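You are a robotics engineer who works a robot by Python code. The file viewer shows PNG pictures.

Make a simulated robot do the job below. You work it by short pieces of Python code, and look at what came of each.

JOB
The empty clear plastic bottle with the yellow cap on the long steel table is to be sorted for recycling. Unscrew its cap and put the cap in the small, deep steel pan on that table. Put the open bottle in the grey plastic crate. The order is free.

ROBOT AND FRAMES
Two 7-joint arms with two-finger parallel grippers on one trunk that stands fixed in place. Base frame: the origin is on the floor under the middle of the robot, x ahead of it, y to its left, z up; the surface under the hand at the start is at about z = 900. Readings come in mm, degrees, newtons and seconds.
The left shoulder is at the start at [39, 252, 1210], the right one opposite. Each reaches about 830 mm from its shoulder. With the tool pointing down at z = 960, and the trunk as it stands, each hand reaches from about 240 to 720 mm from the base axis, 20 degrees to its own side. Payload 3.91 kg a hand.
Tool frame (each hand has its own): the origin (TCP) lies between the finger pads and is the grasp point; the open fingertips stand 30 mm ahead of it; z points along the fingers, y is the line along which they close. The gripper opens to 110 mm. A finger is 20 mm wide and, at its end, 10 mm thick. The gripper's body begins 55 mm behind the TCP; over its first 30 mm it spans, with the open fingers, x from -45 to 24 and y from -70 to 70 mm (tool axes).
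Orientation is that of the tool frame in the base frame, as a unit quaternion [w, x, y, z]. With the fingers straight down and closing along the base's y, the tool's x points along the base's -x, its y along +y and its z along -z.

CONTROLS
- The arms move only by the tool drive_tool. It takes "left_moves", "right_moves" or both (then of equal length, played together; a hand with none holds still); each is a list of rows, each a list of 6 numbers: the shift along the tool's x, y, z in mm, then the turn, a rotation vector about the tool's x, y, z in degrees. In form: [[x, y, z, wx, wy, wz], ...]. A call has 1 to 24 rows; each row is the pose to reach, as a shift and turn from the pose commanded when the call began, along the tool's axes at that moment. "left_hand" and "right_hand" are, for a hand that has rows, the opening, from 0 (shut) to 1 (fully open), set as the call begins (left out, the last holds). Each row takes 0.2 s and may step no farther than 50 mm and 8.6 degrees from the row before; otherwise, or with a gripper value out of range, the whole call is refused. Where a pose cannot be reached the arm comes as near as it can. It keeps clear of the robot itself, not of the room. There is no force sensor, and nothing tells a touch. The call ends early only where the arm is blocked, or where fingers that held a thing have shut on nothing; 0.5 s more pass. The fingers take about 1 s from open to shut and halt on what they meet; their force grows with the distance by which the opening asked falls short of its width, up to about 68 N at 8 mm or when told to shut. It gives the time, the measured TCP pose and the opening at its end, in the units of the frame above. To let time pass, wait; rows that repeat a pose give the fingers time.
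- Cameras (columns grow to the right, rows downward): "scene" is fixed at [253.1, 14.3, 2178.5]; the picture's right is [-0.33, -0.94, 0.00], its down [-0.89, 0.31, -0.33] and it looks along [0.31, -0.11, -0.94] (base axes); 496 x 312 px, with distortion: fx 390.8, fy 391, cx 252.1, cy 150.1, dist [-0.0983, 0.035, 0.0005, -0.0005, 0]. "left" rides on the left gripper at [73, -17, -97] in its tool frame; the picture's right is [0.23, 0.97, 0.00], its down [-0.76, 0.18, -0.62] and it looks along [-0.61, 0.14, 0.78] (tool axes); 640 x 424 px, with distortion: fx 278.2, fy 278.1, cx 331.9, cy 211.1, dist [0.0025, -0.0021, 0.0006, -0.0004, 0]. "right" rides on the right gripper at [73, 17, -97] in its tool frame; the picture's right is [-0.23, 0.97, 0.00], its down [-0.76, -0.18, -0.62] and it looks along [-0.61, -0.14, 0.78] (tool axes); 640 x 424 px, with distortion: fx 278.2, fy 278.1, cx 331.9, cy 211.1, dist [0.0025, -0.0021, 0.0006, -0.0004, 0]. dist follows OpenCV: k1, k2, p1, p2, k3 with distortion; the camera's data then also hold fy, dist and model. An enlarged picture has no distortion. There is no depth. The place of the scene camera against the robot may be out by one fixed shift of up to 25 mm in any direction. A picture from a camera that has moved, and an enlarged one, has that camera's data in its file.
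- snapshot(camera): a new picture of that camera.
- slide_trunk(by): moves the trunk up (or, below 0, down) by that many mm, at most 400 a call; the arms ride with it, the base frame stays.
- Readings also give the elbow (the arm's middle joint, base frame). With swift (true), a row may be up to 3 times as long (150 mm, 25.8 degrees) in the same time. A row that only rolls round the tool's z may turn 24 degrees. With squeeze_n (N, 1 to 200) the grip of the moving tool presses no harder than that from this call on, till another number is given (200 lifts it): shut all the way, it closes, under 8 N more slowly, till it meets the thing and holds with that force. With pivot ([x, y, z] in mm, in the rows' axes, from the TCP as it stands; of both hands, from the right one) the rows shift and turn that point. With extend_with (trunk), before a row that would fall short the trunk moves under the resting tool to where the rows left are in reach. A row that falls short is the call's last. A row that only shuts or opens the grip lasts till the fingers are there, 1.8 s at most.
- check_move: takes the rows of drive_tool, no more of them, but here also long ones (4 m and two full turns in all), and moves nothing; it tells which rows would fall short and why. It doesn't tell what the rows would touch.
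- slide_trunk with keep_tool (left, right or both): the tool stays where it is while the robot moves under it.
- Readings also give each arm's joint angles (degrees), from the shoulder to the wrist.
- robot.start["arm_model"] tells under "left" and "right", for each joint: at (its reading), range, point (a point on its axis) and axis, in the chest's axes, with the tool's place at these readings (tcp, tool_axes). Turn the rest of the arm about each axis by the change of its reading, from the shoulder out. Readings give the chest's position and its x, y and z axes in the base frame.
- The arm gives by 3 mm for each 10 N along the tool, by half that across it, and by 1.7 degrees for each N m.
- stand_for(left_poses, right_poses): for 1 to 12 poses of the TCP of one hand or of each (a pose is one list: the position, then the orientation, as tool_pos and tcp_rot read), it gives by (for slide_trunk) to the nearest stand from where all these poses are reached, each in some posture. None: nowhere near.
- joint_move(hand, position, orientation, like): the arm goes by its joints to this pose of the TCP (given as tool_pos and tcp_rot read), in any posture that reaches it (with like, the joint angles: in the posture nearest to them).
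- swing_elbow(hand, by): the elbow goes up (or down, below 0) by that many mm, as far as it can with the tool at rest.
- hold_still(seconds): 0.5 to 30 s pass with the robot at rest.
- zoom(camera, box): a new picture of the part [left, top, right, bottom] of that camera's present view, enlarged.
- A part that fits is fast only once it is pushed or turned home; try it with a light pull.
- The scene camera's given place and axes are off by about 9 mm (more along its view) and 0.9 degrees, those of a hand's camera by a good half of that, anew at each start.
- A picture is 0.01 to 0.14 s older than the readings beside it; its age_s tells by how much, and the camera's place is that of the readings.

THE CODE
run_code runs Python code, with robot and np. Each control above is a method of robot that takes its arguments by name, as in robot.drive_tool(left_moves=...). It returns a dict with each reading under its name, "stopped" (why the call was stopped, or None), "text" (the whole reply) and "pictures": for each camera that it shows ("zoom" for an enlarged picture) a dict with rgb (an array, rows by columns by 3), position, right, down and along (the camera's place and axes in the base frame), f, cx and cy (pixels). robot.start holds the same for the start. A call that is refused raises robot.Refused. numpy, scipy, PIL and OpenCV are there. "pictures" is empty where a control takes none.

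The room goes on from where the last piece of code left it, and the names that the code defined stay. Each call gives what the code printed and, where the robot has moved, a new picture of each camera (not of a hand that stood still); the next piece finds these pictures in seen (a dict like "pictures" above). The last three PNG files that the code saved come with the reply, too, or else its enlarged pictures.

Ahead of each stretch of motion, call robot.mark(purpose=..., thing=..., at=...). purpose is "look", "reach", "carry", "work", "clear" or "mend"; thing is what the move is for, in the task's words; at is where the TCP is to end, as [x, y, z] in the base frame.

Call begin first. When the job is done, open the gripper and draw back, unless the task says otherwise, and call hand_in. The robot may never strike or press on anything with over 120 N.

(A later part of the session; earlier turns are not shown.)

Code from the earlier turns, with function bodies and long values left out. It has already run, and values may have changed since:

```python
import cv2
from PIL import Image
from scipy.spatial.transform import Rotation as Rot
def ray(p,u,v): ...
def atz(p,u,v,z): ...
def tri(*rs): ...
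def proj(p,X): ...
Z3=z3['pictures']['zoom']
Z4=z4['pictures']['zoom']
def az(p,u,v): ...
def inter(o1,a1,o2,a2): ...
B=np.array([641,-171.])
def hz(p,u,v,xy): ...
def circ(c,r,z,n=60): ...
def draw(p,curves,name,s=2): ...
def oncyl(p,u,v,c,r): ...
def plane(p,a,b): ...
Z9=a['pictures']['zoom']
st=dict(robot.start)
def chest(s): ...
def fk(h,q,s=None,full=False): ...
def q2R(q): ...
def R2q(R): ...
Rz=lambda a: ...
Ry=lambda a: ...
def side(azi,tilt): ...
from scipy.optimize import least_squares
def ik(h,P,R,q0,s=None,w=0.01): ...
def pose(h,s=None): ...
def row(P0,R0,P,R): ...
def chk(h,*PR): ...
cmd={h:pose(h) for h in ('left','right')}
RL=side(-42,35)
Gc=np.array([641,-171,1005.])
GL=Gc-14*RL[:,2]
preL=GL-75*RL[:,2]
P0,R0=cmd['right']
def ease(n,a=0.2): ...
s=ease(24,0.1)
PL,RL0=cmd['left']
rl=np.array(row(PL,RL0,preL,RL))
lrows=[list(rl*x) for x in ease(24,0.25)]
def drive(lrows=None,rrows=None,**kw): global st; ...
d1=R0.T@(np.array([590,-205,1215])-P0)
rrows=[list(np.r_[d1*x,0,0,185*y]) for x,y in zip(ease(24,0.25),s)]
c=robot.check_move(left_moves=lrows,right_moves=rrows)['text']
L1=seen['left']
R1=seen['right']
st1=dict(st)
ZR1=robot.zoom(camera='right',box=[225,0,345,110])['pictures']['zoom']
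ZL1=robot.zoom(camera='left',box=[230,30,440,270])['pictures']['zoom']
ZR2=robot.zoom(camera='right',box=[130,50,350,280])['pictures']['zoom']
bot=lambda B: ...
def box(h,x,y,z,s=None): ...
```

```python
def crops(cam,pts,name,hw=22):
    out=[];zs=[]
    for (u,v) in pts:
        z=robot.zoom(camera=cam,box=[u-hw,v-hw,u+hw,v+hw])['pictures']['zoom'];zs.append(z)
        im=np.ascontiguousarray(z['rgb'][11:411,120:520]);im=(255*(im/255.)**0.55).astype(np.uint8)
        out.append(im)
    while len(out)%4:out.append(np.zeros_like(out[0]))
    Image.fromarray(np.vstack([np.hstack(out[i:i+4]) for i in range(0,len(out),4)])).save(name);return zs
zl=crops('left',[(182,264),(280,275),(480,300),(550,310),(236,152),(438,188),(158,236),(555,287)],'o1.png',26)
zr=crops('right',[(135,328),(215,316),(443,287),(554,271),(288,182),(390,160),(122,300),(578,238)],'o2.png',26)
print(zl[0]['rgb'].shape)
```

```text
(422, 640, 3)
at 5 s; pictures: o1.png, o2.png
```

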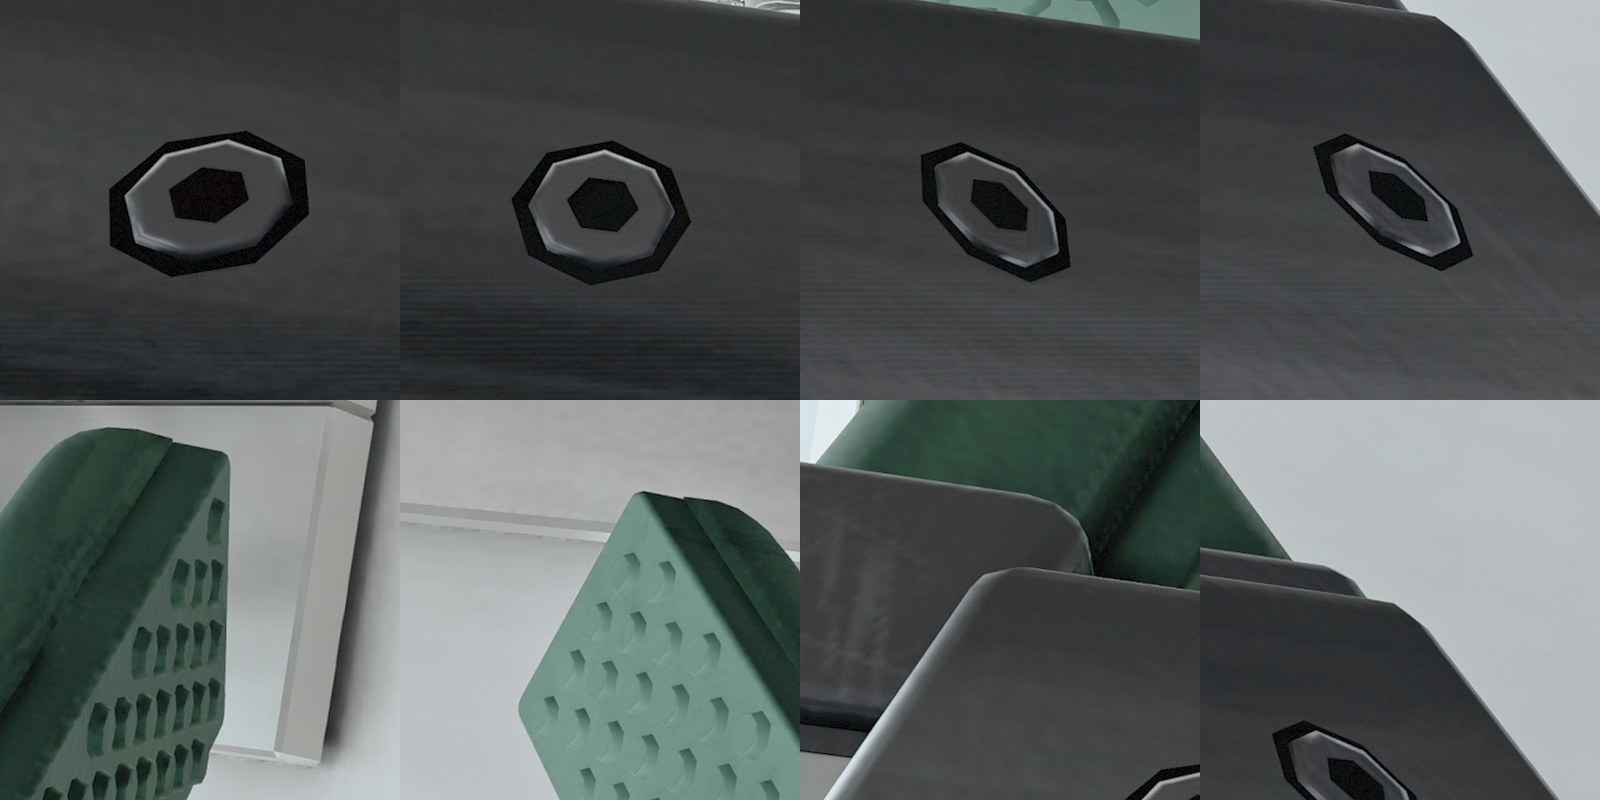

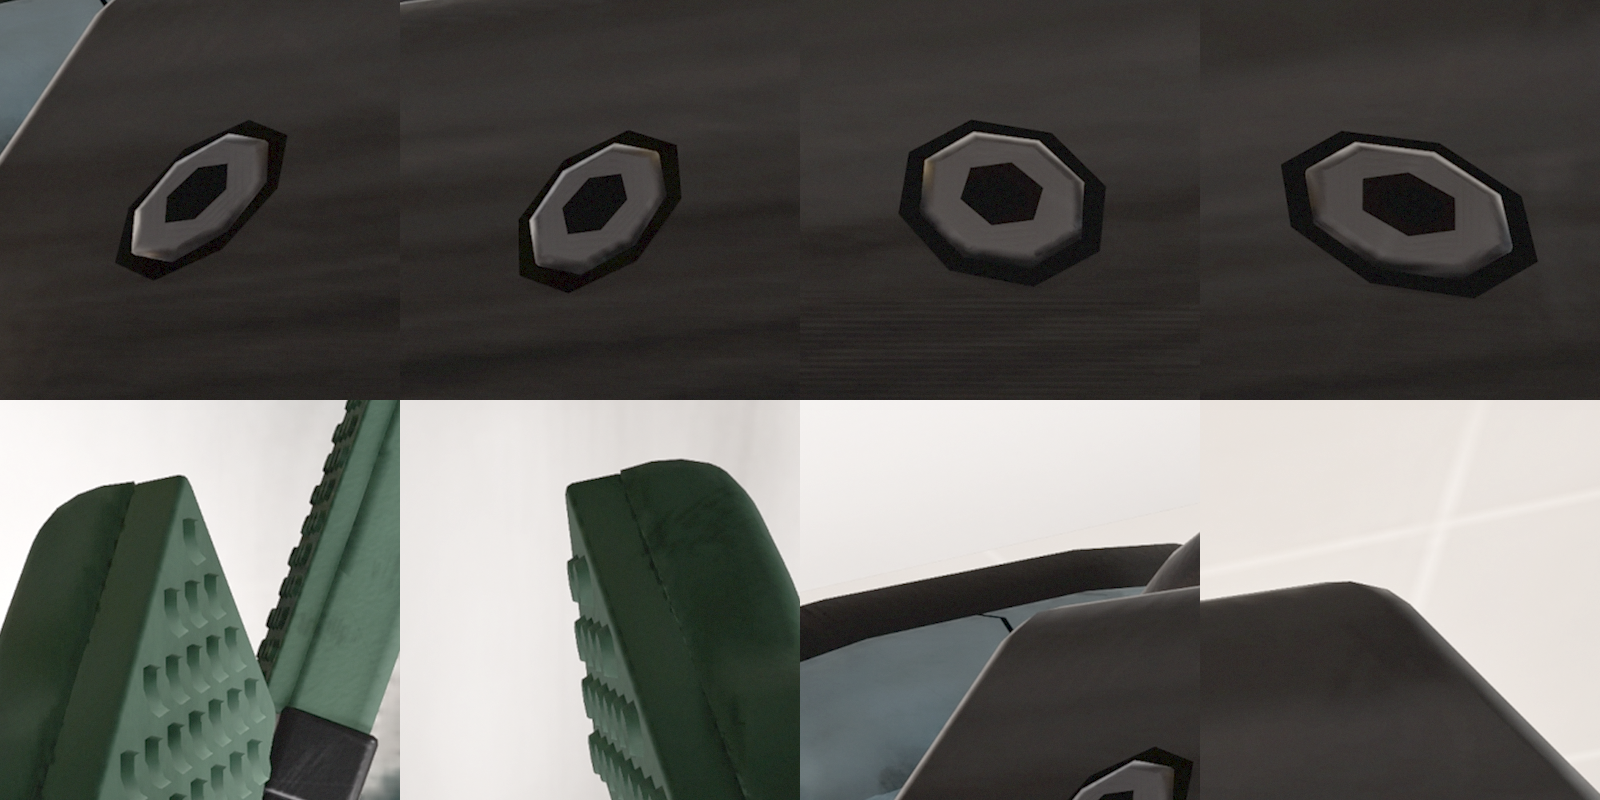

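```python
def orth(M):
    U,_,V=np.linalg.svd(M);return U@V
NOM={'left':(np.array([73,-17,-97.]),orth(np.array([[0.2262,0.9741,0],[-0.7615,0.177,-0.6234],[-0.6073,0.1409,0.7818]]).T)),
     'right':(np.array([73,17,-97.]),orth(np.array([[-0.2262,0.9741,0],[-0.7615,-0.177,-0.6234],[-0.6073,-0.1409,0.7818]]).T))}
def camR(p): return orth(np.stack([p['right'],p['down'],p['along']],1))
def toolof(h,p):
    R=camR(p)@NOM[h][1].T;return np.array(p['position'])-R@NOM[h][0],R
for h,p,s_ in (('left',Z3,robot.start),('right',Z4,robot.start),('left',L1,st1),('right',R1,st1)):
    print(h,toolof(h,p)[0],s_[h+'_tool_pos'],fk(h,s_[h+'_joint angles'],s_)[0],cmd[h][0])
def cdir(p,u,v): return camR(p).T@ray(p,u,v)[1]
def cr(zs,i,u,v): return cdir(zs[i],u-400*(i%4)+120,v-400*(i//4)+11)
Rs=robot.start['pictures']['right']
# (hand, dir, kind, args, sigma rad)
OB=[('left',cr(zl,0,209,195),'s',(-1,0),.001),('left',cr(zl,1,603,205),'s',(-1,1),.001),('left',cr(zl,2,999,205),'s',(1,1),.001),('left',cr(zl,3,1398,195),'s',(1,0),.001),
('right',cr(zr,0,196,193),'s',(-1,0),.001),('right',cr(zr,1,595,204),'s',(-1,1),.001),('right',cr(zr,2,1002,193),'s',(1,1),.001),('right',cr(zr,3,1409,204),'s',(1,0),.001),
('left',cr(zl,4,229,452),'t',(1,-1,110),.0015),('left',cr(zl,4,224,722),'t',(-1,-1,110),.003),('left',cr(zl,5,639,490),'t',(1,1,110),.0015),('left',cr(zl,5,517,711),'t',(-1,1,110),.0015),
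('right',cr(zr,4,184,475),'t',(1,-1,50.5),.0015),('right',cr(zr,4,277,716),'t',(-1,-1,50.5),.003),('right',cr(zr,5,566,485),'t',(1,1,50.5),.0015),
('right',cdir(Rs,233.5,178),'t',(1,-1,110),.003),('right',cdir(Z9,486,20),'t',(-1,-1,110),.002),('right',cdir(Rs,447.5,133),'t',(1,1,110),.003)]
def camfix(h,c): return NOM[h][0]+c[:3],Rot.from_rotvec(np.radians(c[3:])).as_matrix()@NOM[h][1]
views=[('left',Z3),('right',Z4),('left',L1),('right',R1)]
def res(x,show=False):
    C={'left':x[:6],'right':x[6:12]};xs,zs,ya,yb,tw,tz,dw=x[12:19];bx,by,ztop,br=x[19:23];dp=x[23:].reshape(-1,3)
    r=[]
    for h,d,k,a,sg in OB:
        X=np.array([xs,a[0]*(ya,yb)[a[1]],zs]) if k=='s' else np.array([a[0]*tw,a[1]*(a[2]/2+dw),tz])
        o,R=camfix(h,C[h]);e=R.T@(X-o);e/=np.linalg.norm(e);r+=list((e-d)/sg)
    def wr(i,p,u,v):
        h=views[i][0];P,Rt=toolof(h,p);o,R=camfix(h,C[h]);return P+dp[i]+Rt@o,Rt@R@cdir(p,u,v)
    n0=len(r)
    for i,p,u,v in ((0,Z3,183,348),(3,ZR1,259,279)):
        o,d=wr(i,p,u,v);r+=list(np.cross(np.array([bx,by,ztop])-o,d)/0.7)
    for i,p,u,v in ((1,Z4,229,270),(1,Z4,391,265),(0,Z3,275,155),(0,Z3,408,245),(2,ZL1,235,172),(2,ZL1,393.5,203),(2,ZL1,255,54),(2,ZL1,413,83)):
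        o,d=wr(i,p,u,v);e=np.array([bx,by])-o[:2];r.append((abs(e[0]*d[1]-e[1]*d[0])/np.linalg.norm(d[:2])-br)/0.7)
    P,Rt=toolof('left',L1)
    for X,uv in (([tw,55+dw,tz],(262,55)),([-tw,55+dw,tz],(254,41)),([-tw,-55-dw,tz],(468.5,135.5))):
        o,d=wr(3,ZR2,*uv);r+=list(np.cross(P+dp[2]+Rt@np.array(X)-o,d)/1.0)
    if show:print(np.array(r[:n0]).reshape(-1,3),np.array(r[n0:]))
    for h in C:r+=list(C[h][:3]/3)+list(C[h][3:]/0.35)
    r+=[(tw-10)/1,(tz-30)/0.7,(dw-0.5)/0.7]+list(dp.ravel()/0.6)
    return np.array(r)
x0=np.r_[np.zeros(12),20,-63,50,30,10,30,0,641,-171,1115,32,np.zeros(12)]
sol=least_squares(res,x0);x=sol.x;res(x,True)
sd=np.sqrt(np.diag(np.linalg.inv(sol.jac.T@sol.jac)))
print(x[:6],x[6:12],x[12:19],x[19:23],x[23:],sd[:23],sol.cost)
CAL={'left':x[:6].copy(),'right':x[6:12].copy()}
def fix(h,p):
    P,Rt=toolof(h,p);o,R=camfix(h,CAL[h]);W=Rt@R;q=dict(p);q.update(position=P+Rt@o,right=W[:,0],down=W[:,1],along=W[:,2]);return q
B=x[19:21].copy();zt=x[21];br=x[22]
bot=lambda B:[circ(B,br,900),circ(B,br,963),circ(B,br,1011),circ(B,16,zt-21),circ(B,15.5,zt-14),circ(B,15.5,zt-1)]
draw(fix('right',ZR1),bot(B),'o1.png');draw(fix('left',ZL1),bot(B),'o2.png');draw(fix('left',Z3),bot(B),'o3.png')
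```

```text
left [ 418.15  110.94 1291.64] [418.7, 111.4, 1289.5] [ 418.82  111.42 1288.49] [ 586.82 -122.22 1056.05]
right [ 263.8  -141.19 1311.9 ] [263.9, -139.7, 1312.9] [ 264.89 -140.19 1312.51] [ 590. -205. 1215.]
left [ 586.17 -122.18 1055.37] [585.5, -122.4, 1054.4] [ 586.62 -122.09 1054.04] [ 586.82 -122.22 1056.05]
right [ 591.29 -207.23 1214.29] [591.7, -207.3, 1214.8] [ 592.01 -206.57 1214.73] [ 590. -205. 1215.]
[[ 0.17 -0.26  0.14]
 [-0.27 -0.47  0.06]
 [-0.12  0.27 -0.02]
 [ 0.17  0.55 -0.33]
 [ 0.05  0.06  0.01]
 [-0.   -0.05  0.02]
 [-0.21  0.25  0.01]
 [ 0.01 -0.12  0.02]
 [-0.01  0.56  0.15]
 [-0.07  0.32  0.03]
 [ 0.09  0.1  -0.02]
 [ 0.32 -0.31 -0.12]
 [ 0.65 -0.46  0.03]
 [ 0.   -0.17 -0.01]
 [ 0.15 -0.09 -0.05]
 [ 0.11 -0.72 -0.05]
 [-0.09  0.57 -0.01]
 [ 0.41 -0.09 -0.19]] [-0.53  0.33 -0.88 -0.59  0.49  0.21  0.33  0.54 -0.23  0.84 -0.25  0.25
 -0.82 -0.66 -0.74 -0.46 -0.15 -0.52 -0.2  -0.06  0.13  0.48  0.03]
[ 2.42 -8.51 -5.97 -1.03 -0.08  0.29] [ 0.92 -3.13 -0.78  0.16  0.37 -0.04] [ 23.94 -63.31  45.54  24.98   9.72  30.53   0.67] [ 638.16 -175.07 1117.18   32.56] [ 0.    0.01 -0.04  0.02 -0.11  0.   -0.21 -0.57 -0.15  0.19  0.67  0.19] [0.61 0.36 0.84 0.08 0.19 0.09 0.59 0.21 0.83 0.06 0.19 0.08 0.54 0.77
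 0.45 0.25 0.13 0.62 0.23 0.74 0.59 1.71 0.28] 18.45736557331238
at 5 s; pictures: o1.png, o2.png, o3.png
```

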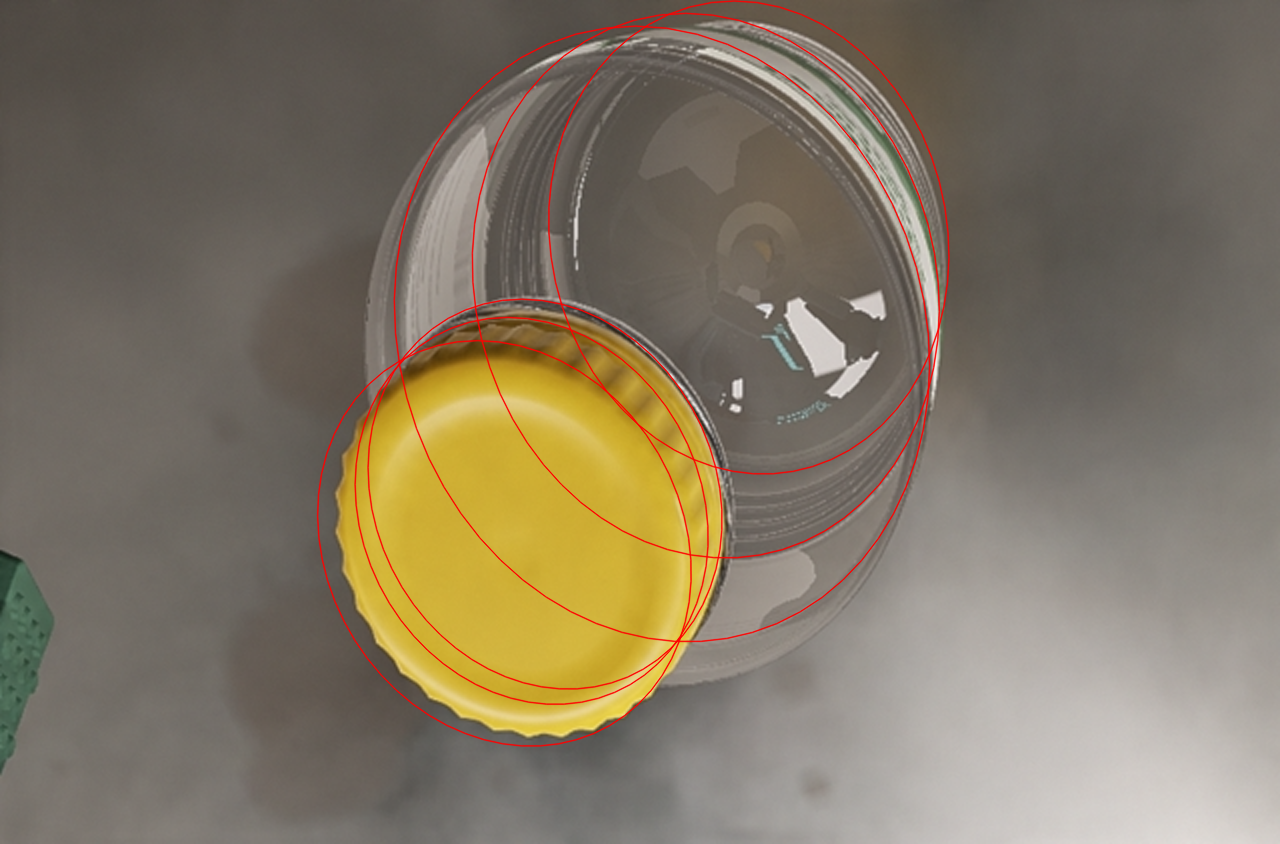

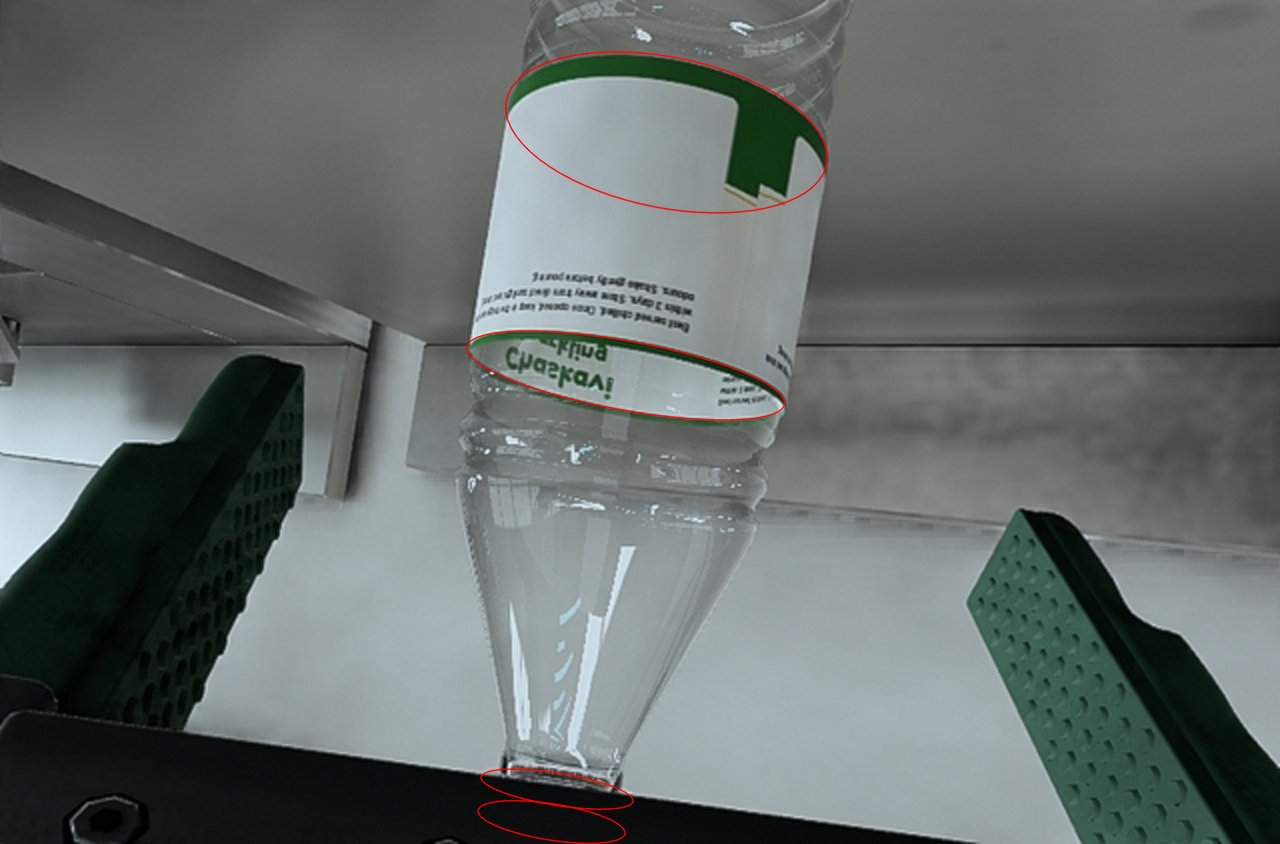

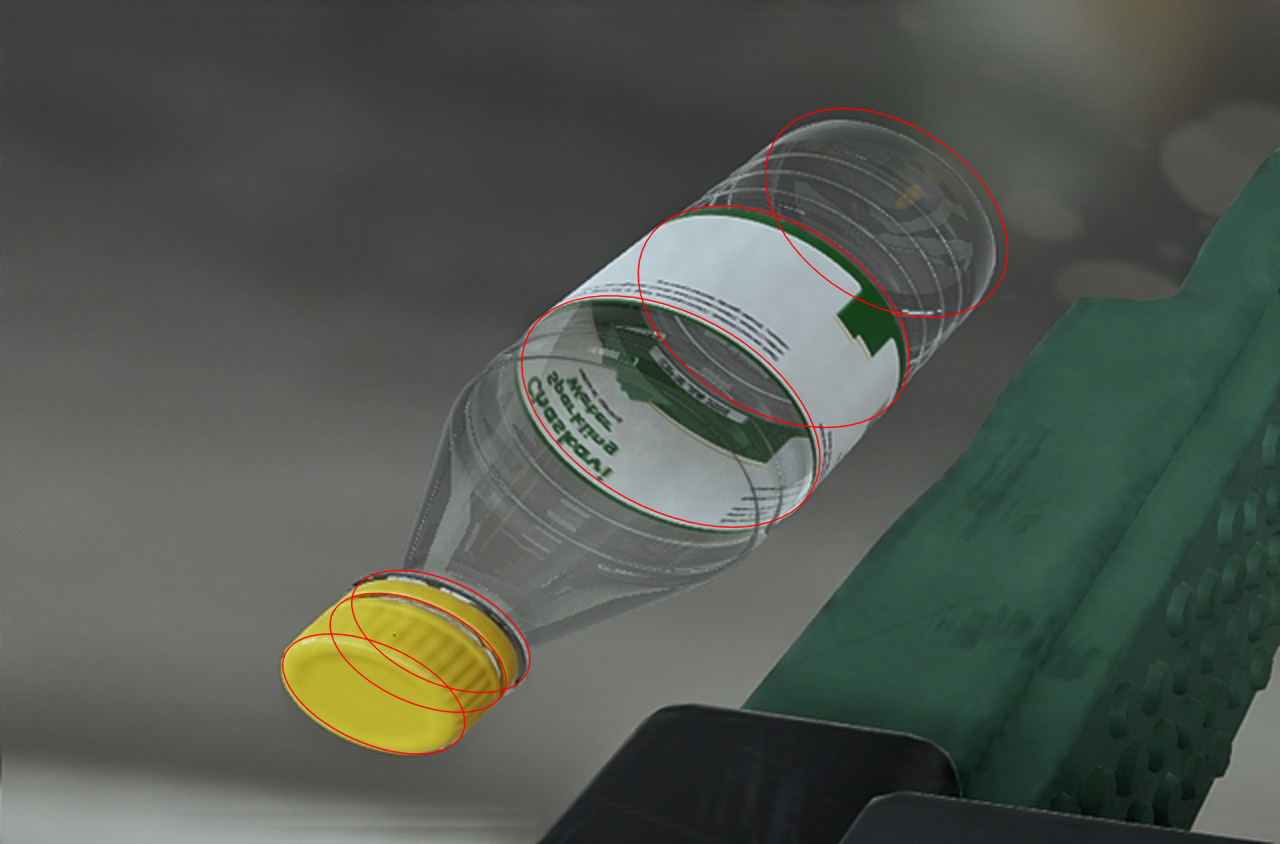

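```python
Gc=np.r_[B,1001.];GL=Gc-14*RL[:,2]
n=18
rl=np.array(row(*cmd['left'],GL,RL))
lrows=[rl*x for x in ease(n,0.3)]
P0,R0=cmd['right'];d=R0.T@(np.r_[B,1165]-P0)
rrows=[np.r_[d*x,0,0,133*y] for x,y in zip(ease(n,0.3),ease(n,0.12))]
c=robot.check_move(left_moves=[list(a) for a in lrows],right_moves=[list(a) for a in rrows])['text'];print(c)
if c.startswith('every'):
    robot.mark(purpose='reach',thing='clear plastic bottle',at=[float(x) for x in GL])
    r=drive(lrows,rrows,left_hand=0.82)
    if not r['stopped']:
        r=drive([[0]*6],left_hand=0,squeeze_n=35)
```

```text
every row is in reach
time_s: 9.3
left_tool_pos: [629.2, -167.8, 1009.7]
left_tcp_rot: [0.428, 0.32, 0.829, -0.164]
left_width: 89.9
left_joint angles: [103.6, -3.5, -100.5, 63.1, 51.6, -33.1, 49.0]
left_elbow: [367.3, 202.2, 1178.5]
right_tool_pos: [639.2, -176.9, 1164.6]
right_tcp_rot: [0.002, -0.358, 0.934, 0.001]
right_width: 50.3
right_joint angles: [134.4, 8.4, -129.8, 41.4, -46.9, 88.8, 161.2]
right_elbow: [348.8, -277.1, 1339.9]
left joints allow a turn about the tool's z of: [100.0, -170.0]
right joints allow a turn about the tool's z of: [10.0, -340.0]
trunk travel left (down, up): [-466.0, 49.0]
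chest position: [20.8, 0.9, 1215.5]
chest axes: [[0.9504, 0.0, -0.3112], [0.0, 1.0, 0.0], [0.3112, 0.0, 0.9504]]
time_s: 10.7
left_tool_pos: [629.5, -167.4, 1009.2]
left_tcp_rot: [0.433, 0.319, 0.827, -0.166]
left_width: 63.2
left_joint angles: [103.3, -3.3, -100.3, 63.4, 50.4, -32.8, 49.7]
left_elbow: [370.0, 203.1, 1172.9]
right_tool_pos: [639.0, -176.5, 1165.1]
right_tcp_rot: [0.001, -0.359, 0.933, 0.001]
right_width: 50.3
right_joint angles: [134.4, 8.4, -129.8, 41.4, -46.9, 88.8, 161.1]
right_elbow: [345.8, -279.0, 1341.7]
left joints allow a turn about the tool's z of: [100.0, -170.0]
trunk travel left (down, up): [-466.0, 49.0]
chest position: [20.8, 0.8, 1215.5]
chest axes: [[0.9504, 0.0, -0.3111], [0.0, 1.0, 0.0], [0.3111, 0.0, 0.9504]]
at 11 s; pictures: scene, right, left
```

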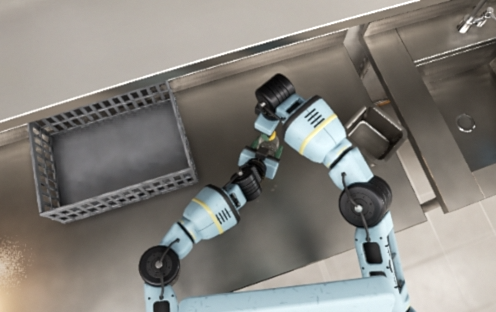

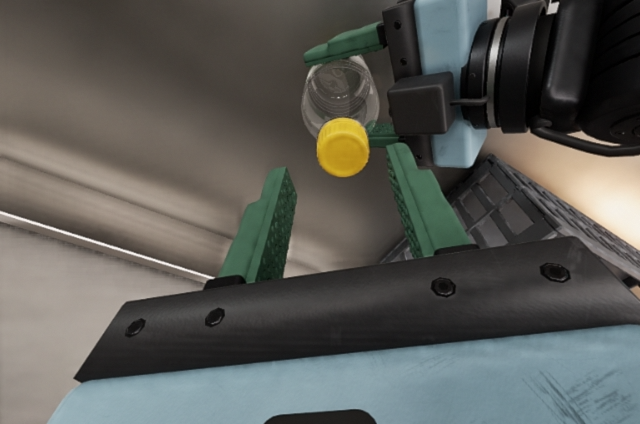

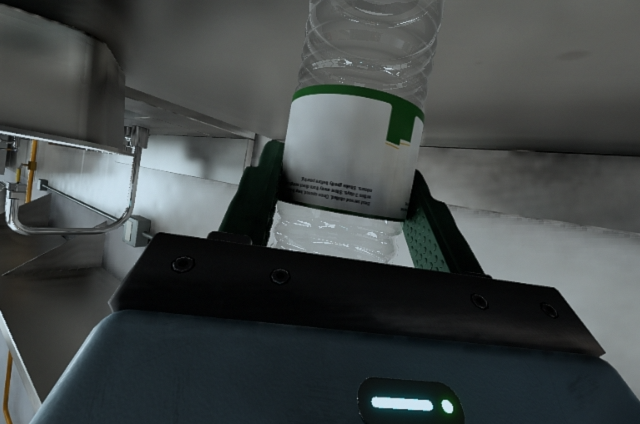

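```python
L2=seen['left'];R2=seen['right'];st2=dict(st)
ZR3=robot.zoom(camera='right',box=[300,100,390,190])['pictures']['zoom']
F=fix('right',ZR3)
draw(F,[circ(B,16,zt-21),circ(B,15,zt-13),circ(B,15,zt-1.5)],'o1.png')
draw(fix('left',L2),bot(B)[:3],'o2.png')
print(toolof('right',ZR3)[0],toolof('right',R2)[0],fk('right',st['right_joint angles'])[0],cmd['right'][0],cmd['left'][0],toolof('left',L2)[0])
def ymask(p):
    h=cv2.cvtColor(np.ascontiguousarray(p['rgb']),cv2.COLOR_RGB2HSV)
    m=((h[...,0]>15)&(h[...,0]<35)&(h[...,1]>130)&(h[...,2]>70)).astype(np.uint8)
    c=max(cv2.findContours(m,cv2.RETR_EXTERNAL,cv2.CHAIN_APPROX_NONE)[0],key=cv2.contourArea);return c[:,0].astype(float)
A=np.linspace(0,2*np.pi,36,endpoint=False);D=np.stack([np.cos(A),np.sin(A)])
def sup(q): return (q@D).max(0)
def capm(c,z,r,h): return np.vstack([circ(c,r-1.5,z),circ(c,r,z-1.5),circ(c,r,z-h)])
V=[F,fix('right',ZR1),fix('left',Z3)];SS=[sup(ymask(v)) for v in V]
f=lambda x:np.concatenate([(sup(proj(v,capm(x[:2],x[2],x[3],x[4])))-s_)*np.linalg.norm(v['position']-x[:3])/v['f'] for v,s_ in zip(V,SS)])
so=least_squares(f,np.r_[B,zt,15,18]);print(so.x,np.abs(so.fun).max())
for rr in (14.8,15,15.3,15.6):
    so=least_squares(lambda x:sup(proj(F,capm(x[:2],x[2],rr,x[3])))-SS[0],np.r_[B,zt,18]);print(rr,so.x,np.abs(so.fun).max())
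```

```text
[ 638.16 -177.09 1164.92] [ 638.16 -177.09 1164.92] [ 638.44 -176.1  1164.18] [ 638.16 -175.07 1165.  ] [ 629.64 -167.4  1009.03] [ 629.1  -166.39 1008.88]
[ 637.64 -175.51 1117.16   15.19   18.85] 1.7575309359871911
14.8 [ 633.71 -176.74 1122.03   17.49] 2.738105341706998
15 [ 634.53 -176.21 1120.11   17.71] 2.7381053635557464
15.3 [ 635.74 -175.4  1117.23   18.03] 2.738105386320214
15.6 [ 636.96 -174.6  1114.36   18.36] 2.7381052402265453
at 11 s; pictures: o1.png, o2.png
```

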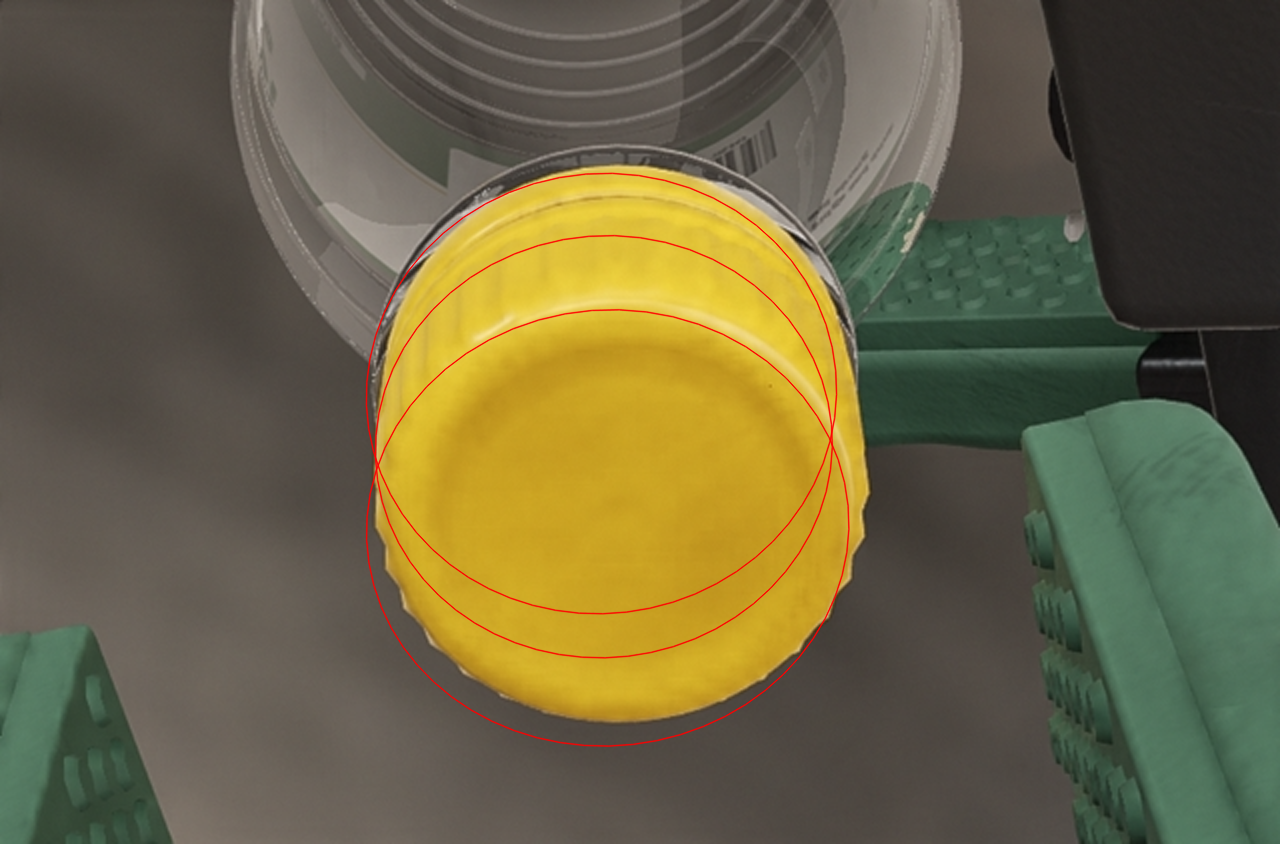

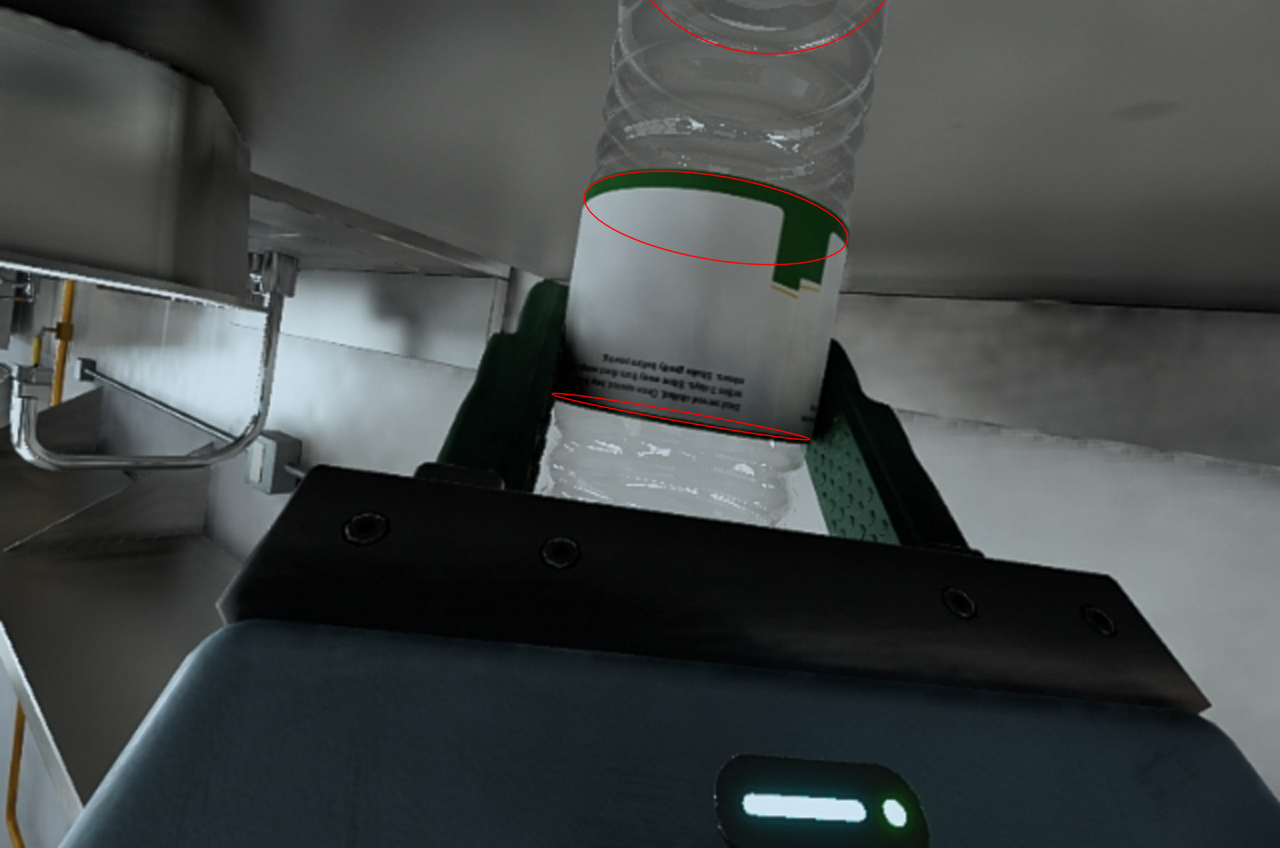

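```python
P0,R0=cmd['right'];tgt=P0+np.array([-2.3,1.6,-30])
d=R0.T@(tgt-P0)
robot.mark(purpose='reach',thing='yellow cap',at=[float(x) for x in tgt])
r=drive(None,[np.r_[d*x,0,0,4*x] for x in ease(5,0.35)])
if not r['stopped']:
    r=drive(None,[[0]*6],right_hand=0,squeeze_n=55)
```

```text
time_s: 12.0
left_tool_pos: [629.5, -167.4, 1009.2]
left_tcp_rot: [0.433, 0.319, 0.827, -0.166]
left_width: 63.1
left_joint angles: [103.3, -3.3, -100.3, 63.4, 50.4, -32.8, 49.7]
left_elbow: [370.0, 203.1, 1172.9]
right_tool_pos: [636.5, -176.1, 1134.7]
right_tcp_rot: [0.002, -0.326, 0.945, 0.0]
right_width: 50.3
right_joint angles: [133.6, 9.9, -130.7, 46.5, -47.4, 84.3, 167.1]
right_elbow: [349.3, -287.1, 1334.7]
right joints allow a turn about the tool's z of: [10.0, -340.0]
trunk travel left (down, up): [-466.0, 49.0]
chest position: [20.8, 0.8, 1215.5]
chest axes: [[0.9503, 0.0, -0.3112], [0.0, 1.0, 0.0], [0.3112, 0.0, 0.9503]]
time_s: 13.4
left_tool_pos: [629.5, -167.4, 1009.2]
left_tcp_rot: [0.433, 0.319, 0.827, -0.166]
left_width: 63.1
left_joint angles: [103.3, -3.3, -100.3, 63.4, 50.4, -32.8, 49.7]
left_elbow: [370.0, 203.1, 1172.9]
right_tool_pos: [636.3, -175.9, 1134.7]
right_tcp_rot: [0.001, -0.326, 0.945, 0.001]
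right_width: 30.5
right_joint angles: [133.5, 9.9, -130.7, 46.5, -47.4, 84.4, 167.1]
right_elbow: [349.3, -287.1, 1334.7]
right joints allow a turn about the tool's z of: [10.0, -340.0]
trunk travel left (down, up): [-466.0, 49.0]
chest position: [20.8, 0.8, 1215.5]
chest axes: [[0.9504, 0.0, -0.3111], [0.0, 1.0, 0.0], [0.3111, 0.0, 0.9504]]
at 13 s; pictures: scene, right
```

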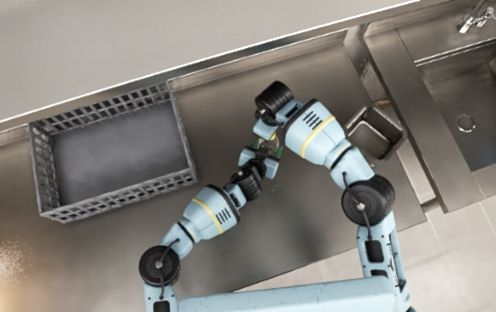

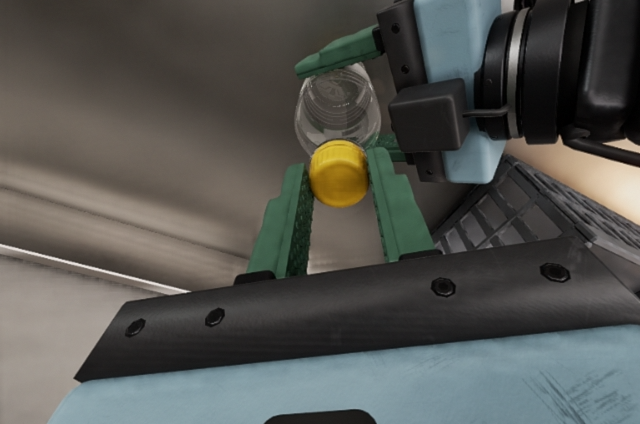

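```python
ZR4=robot.zoom(camera='right',box=[290,125,390,225])['pictures']['zoom']
F=fix('right',ZR4);P,R=toolof('right',ZR4)
tc=lambda r,z:circ((0,0),r,z)@R.T+P
draw(F,[tc(15.3,19),tc(15.3,30)],'o1.png')
```

```text
at 13 s; pictures: o1.png
```

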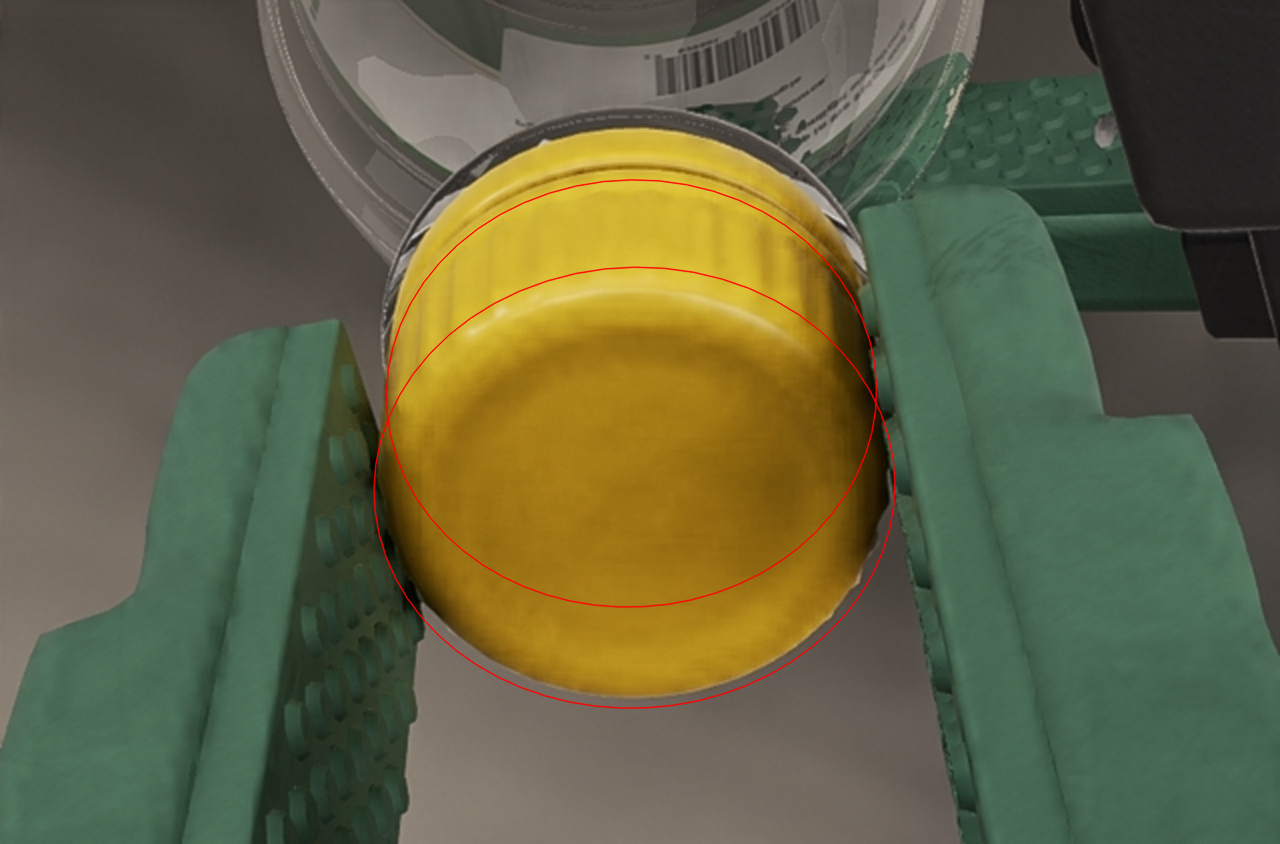

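```python
robot.mark(purpose='work',thing='yellow cap',at=[float(x) for x in cmd['right'][0]+[0,0,3]])
r=drive(None,[np.r_[0,0,-0.5*x,0,0,-56*x] for x in ease(8,0.15)])
p=robot.snapshot(camera='left')['pictures']['left']
Image.fromarray(np.hstack([L2['rgb'][:300,200:520],p['rgb'][:300,200:520]])).resize((1280,600)).save('o1.png')
Image.fromarray(robot.zoom(camera='right',box=[290,125,390,225])['pictures']['zoom']['rgb']).save('o2.png')
```

```text
time_s: 15.4
left_tool_pos: [629.1, -167.4, 1009.4]
left_tcp_rot: [0.435, 0.318, 0.825, -0.167]
left_width: 63.1
left_joint angles: [103.4, -3.4, -101.4, 63.4, 49.7, -32.1, 51.4]
left_elbow: [369.1, 204.5, 1177.5]
right_tool_pos: [635.2, -174.6, 1135.7]
right_tcp_rot: [-0.001, 0.734, -0.679, 0.002]
right_width: 30.5
right_joint angles: [130.9, 11.7, -123.0, 46.6, -54.8, 86.6, 113.0]
right_elbow: [348.7, -294.5, 1324.8]
right joints allow a turn about the tool's z of: [60.0, -290.0]
trunk travel left (down, up): [-466.0, 49.0]
chest position: [20.0, -0.7, 1216.1]
chest axes: [[0.9517, 0.0001, -0.3071], [0.0, 1.0, 0.0001], [0.3071, -0.0001, 0.9517]]
at 15 s; pictures: scene, right, o1.png, o2.png
```

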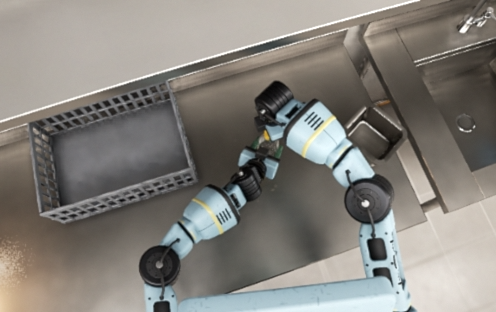

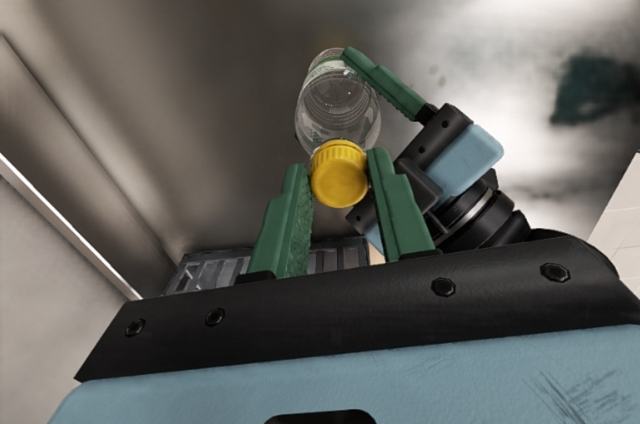

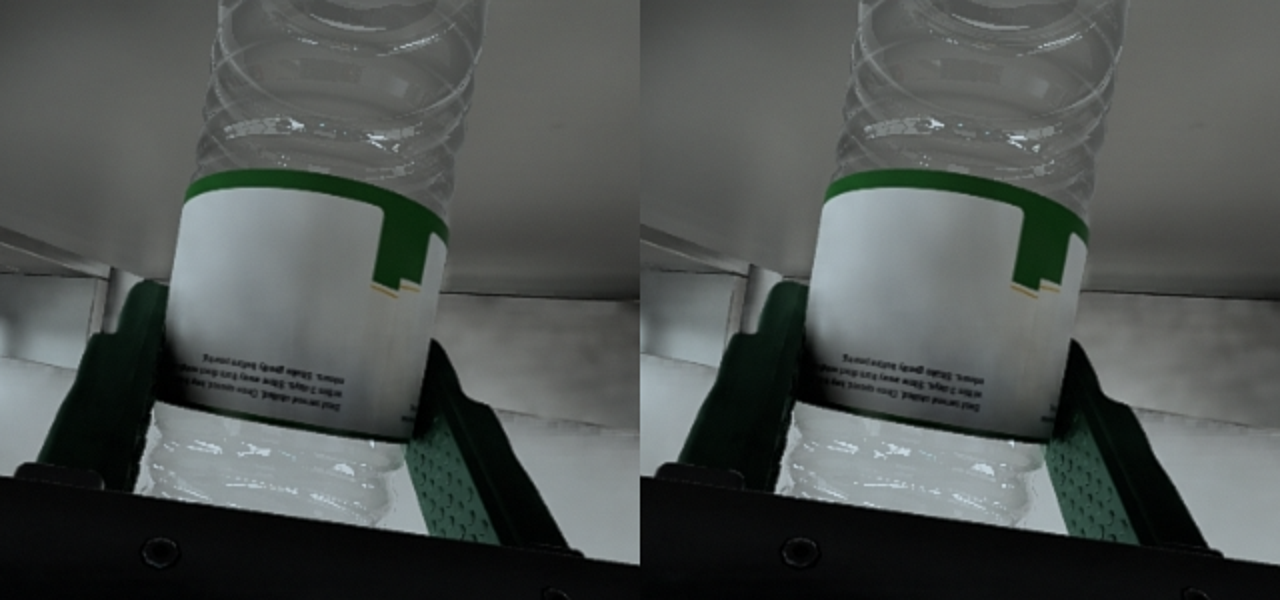

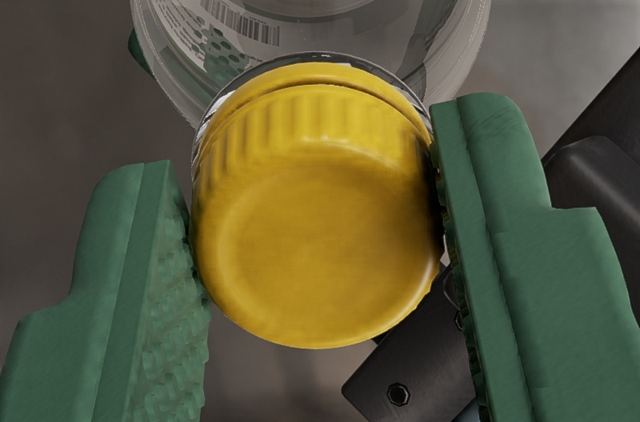

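```python
e=ease(18,0.15)
rows=[np.r_[0,0,-2.6*x,0,0,-278*x] for x in e]
print(robot.check_move(right_moves=[list(a) for a in rows])['text'])
try:
    r=drive(None,rows)
except robot.Refused as ex:
    print('refused',ex)
    r=drive(None,rows,swift=True)
p=robot.snapshot(camera='left')['pictures']['left']
Image.fromarray(np.hstack([L2['rgb'][:300,200:520],p['rgb'][:300,200:520]])).resize((1280,600)).save('o1.png')
Image.fromarray(robot.zoom(camera='right',box=[290,125,390,225])['pictures']['zoom']['rgb']).save('o2.png')
```

```text
every row is in reach
time_s: 19.4
left_tool_pos: [629.4, -167.3, 1009.3]
left_tcp_rot: [0.429, 0.319, 0.828, -0.166]
left_width: 63.1
left_joint angles: [104.1, -3.6, -101.4, 63.3, 51.3, -32.6, 50.4]
left_elbow: [370.3, 201.6, 1181.5]
right_tool_pos: [635.7, -175.5, 1140.0]
right_tcp_rot: [-0.001, -0.104, 0.995, 0.003]
right_width: 30.5
right_joint angles: [123.6, 14.4, -101.2, 45.6, -73.9, 95.3, -161.4]
right_elbow: [357.8, -309.6, 1291.7]
right joints allow a turn about the tool's z of: [340.0, -10.0]
trunk travel left (down, up): [-466.0, 49.0]
chest position: [20.9, 0.7, 1215.0]
chest axes: [[0.9503, 0.0, -0.3112], [0.0, 1.0, -0.0001], [0.3112, 0.0001, 0.9503]]
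at 19 s; pictures: scene, right, o1.png, o2.png
```

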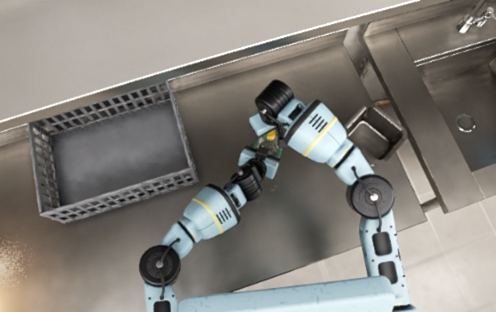

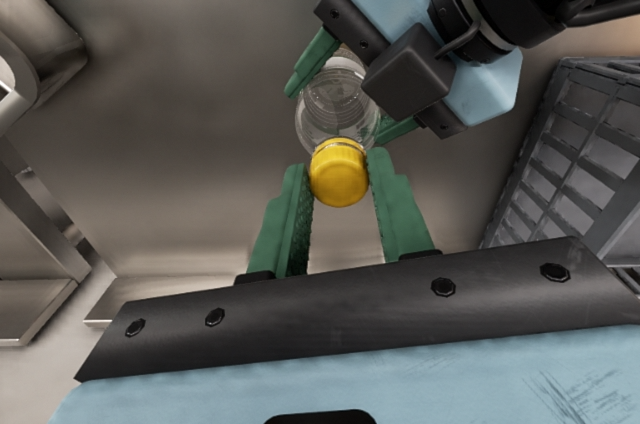

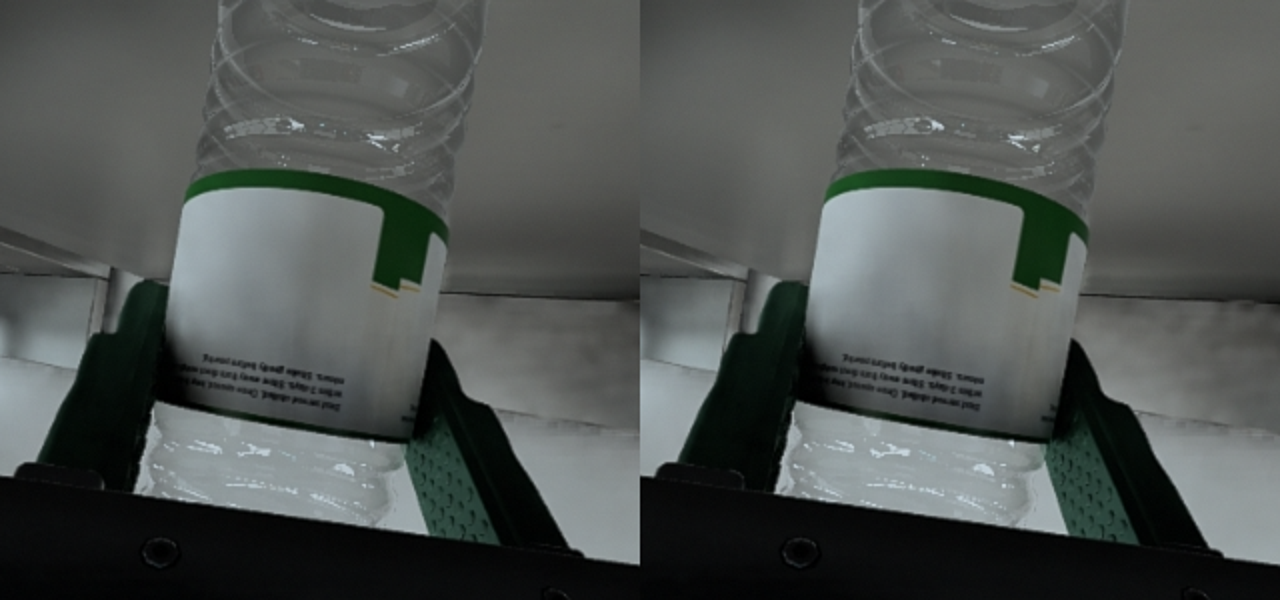

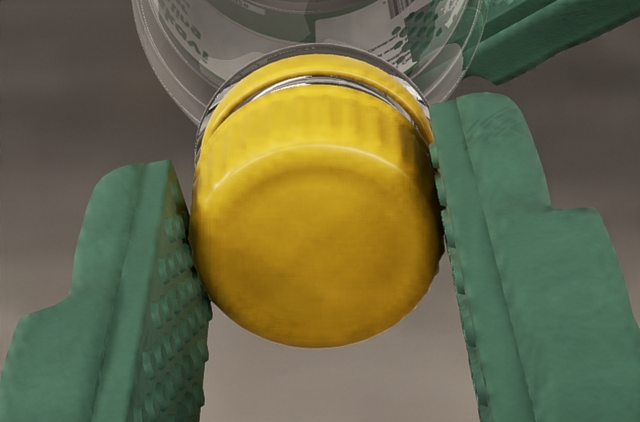

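```python
R3=seen['right']
before=robot.zoom(camera='right',box=[290,115,390,215])['pictures']['zoom']
robot.mark(purpose='work',thing='yellow cap',at=[float(x) for x in cmd['right'][0]+[0,0,6]])
r=drive(None,[[0,0,-2,0,0,-1],[0,0,-4,0,0,-2],[0,0,-6,0,0,-3]])
after=robot.zoom(camera='right',box=[290,115,390,215])['pictures']['zoom']
Image.fromarray(np.hstack([before['rgb'],after['rgb']])).save('o2.png')
```

```text
time_s: 20.4
left_tool_pos: [629.3, -167.4, 1009.4]
left_tcp_rot: [0.431, 0.317, 0.828, -0.166]
left_width: 63.1
left_joint angles: [104.0, -3.5, -101.4, 63.4, 51.1, -32.5, 50.6]
left_elbow: [370.3, 201.6, 1181.5]
right_tool_pos: [635.4, -174.7, 1143.5]
right_tcp_rot: [0.002, -0.132, 0.991, 0.001]
right_width: 30.5
right_joint angles: [124.0, 14.2, -101.0, 45.4, -74.1, 95.7, -164.6]
right_elbow: [358.1, -304.5, 1290.7]
right joints allow a turn about the tool's z of: [340.0, 0.0]
trunk travel left (down, up): [-466.0, 49.0]
chest position: [20.9, 0.6, 1215.1]
chest axes: [[0.9504, 0.0, -0.3111], [0.0, 1.0, 0.0], [0.3111, 0.0, 0.9504]]
at 20 s; pictures: scene, right, o2.png
```

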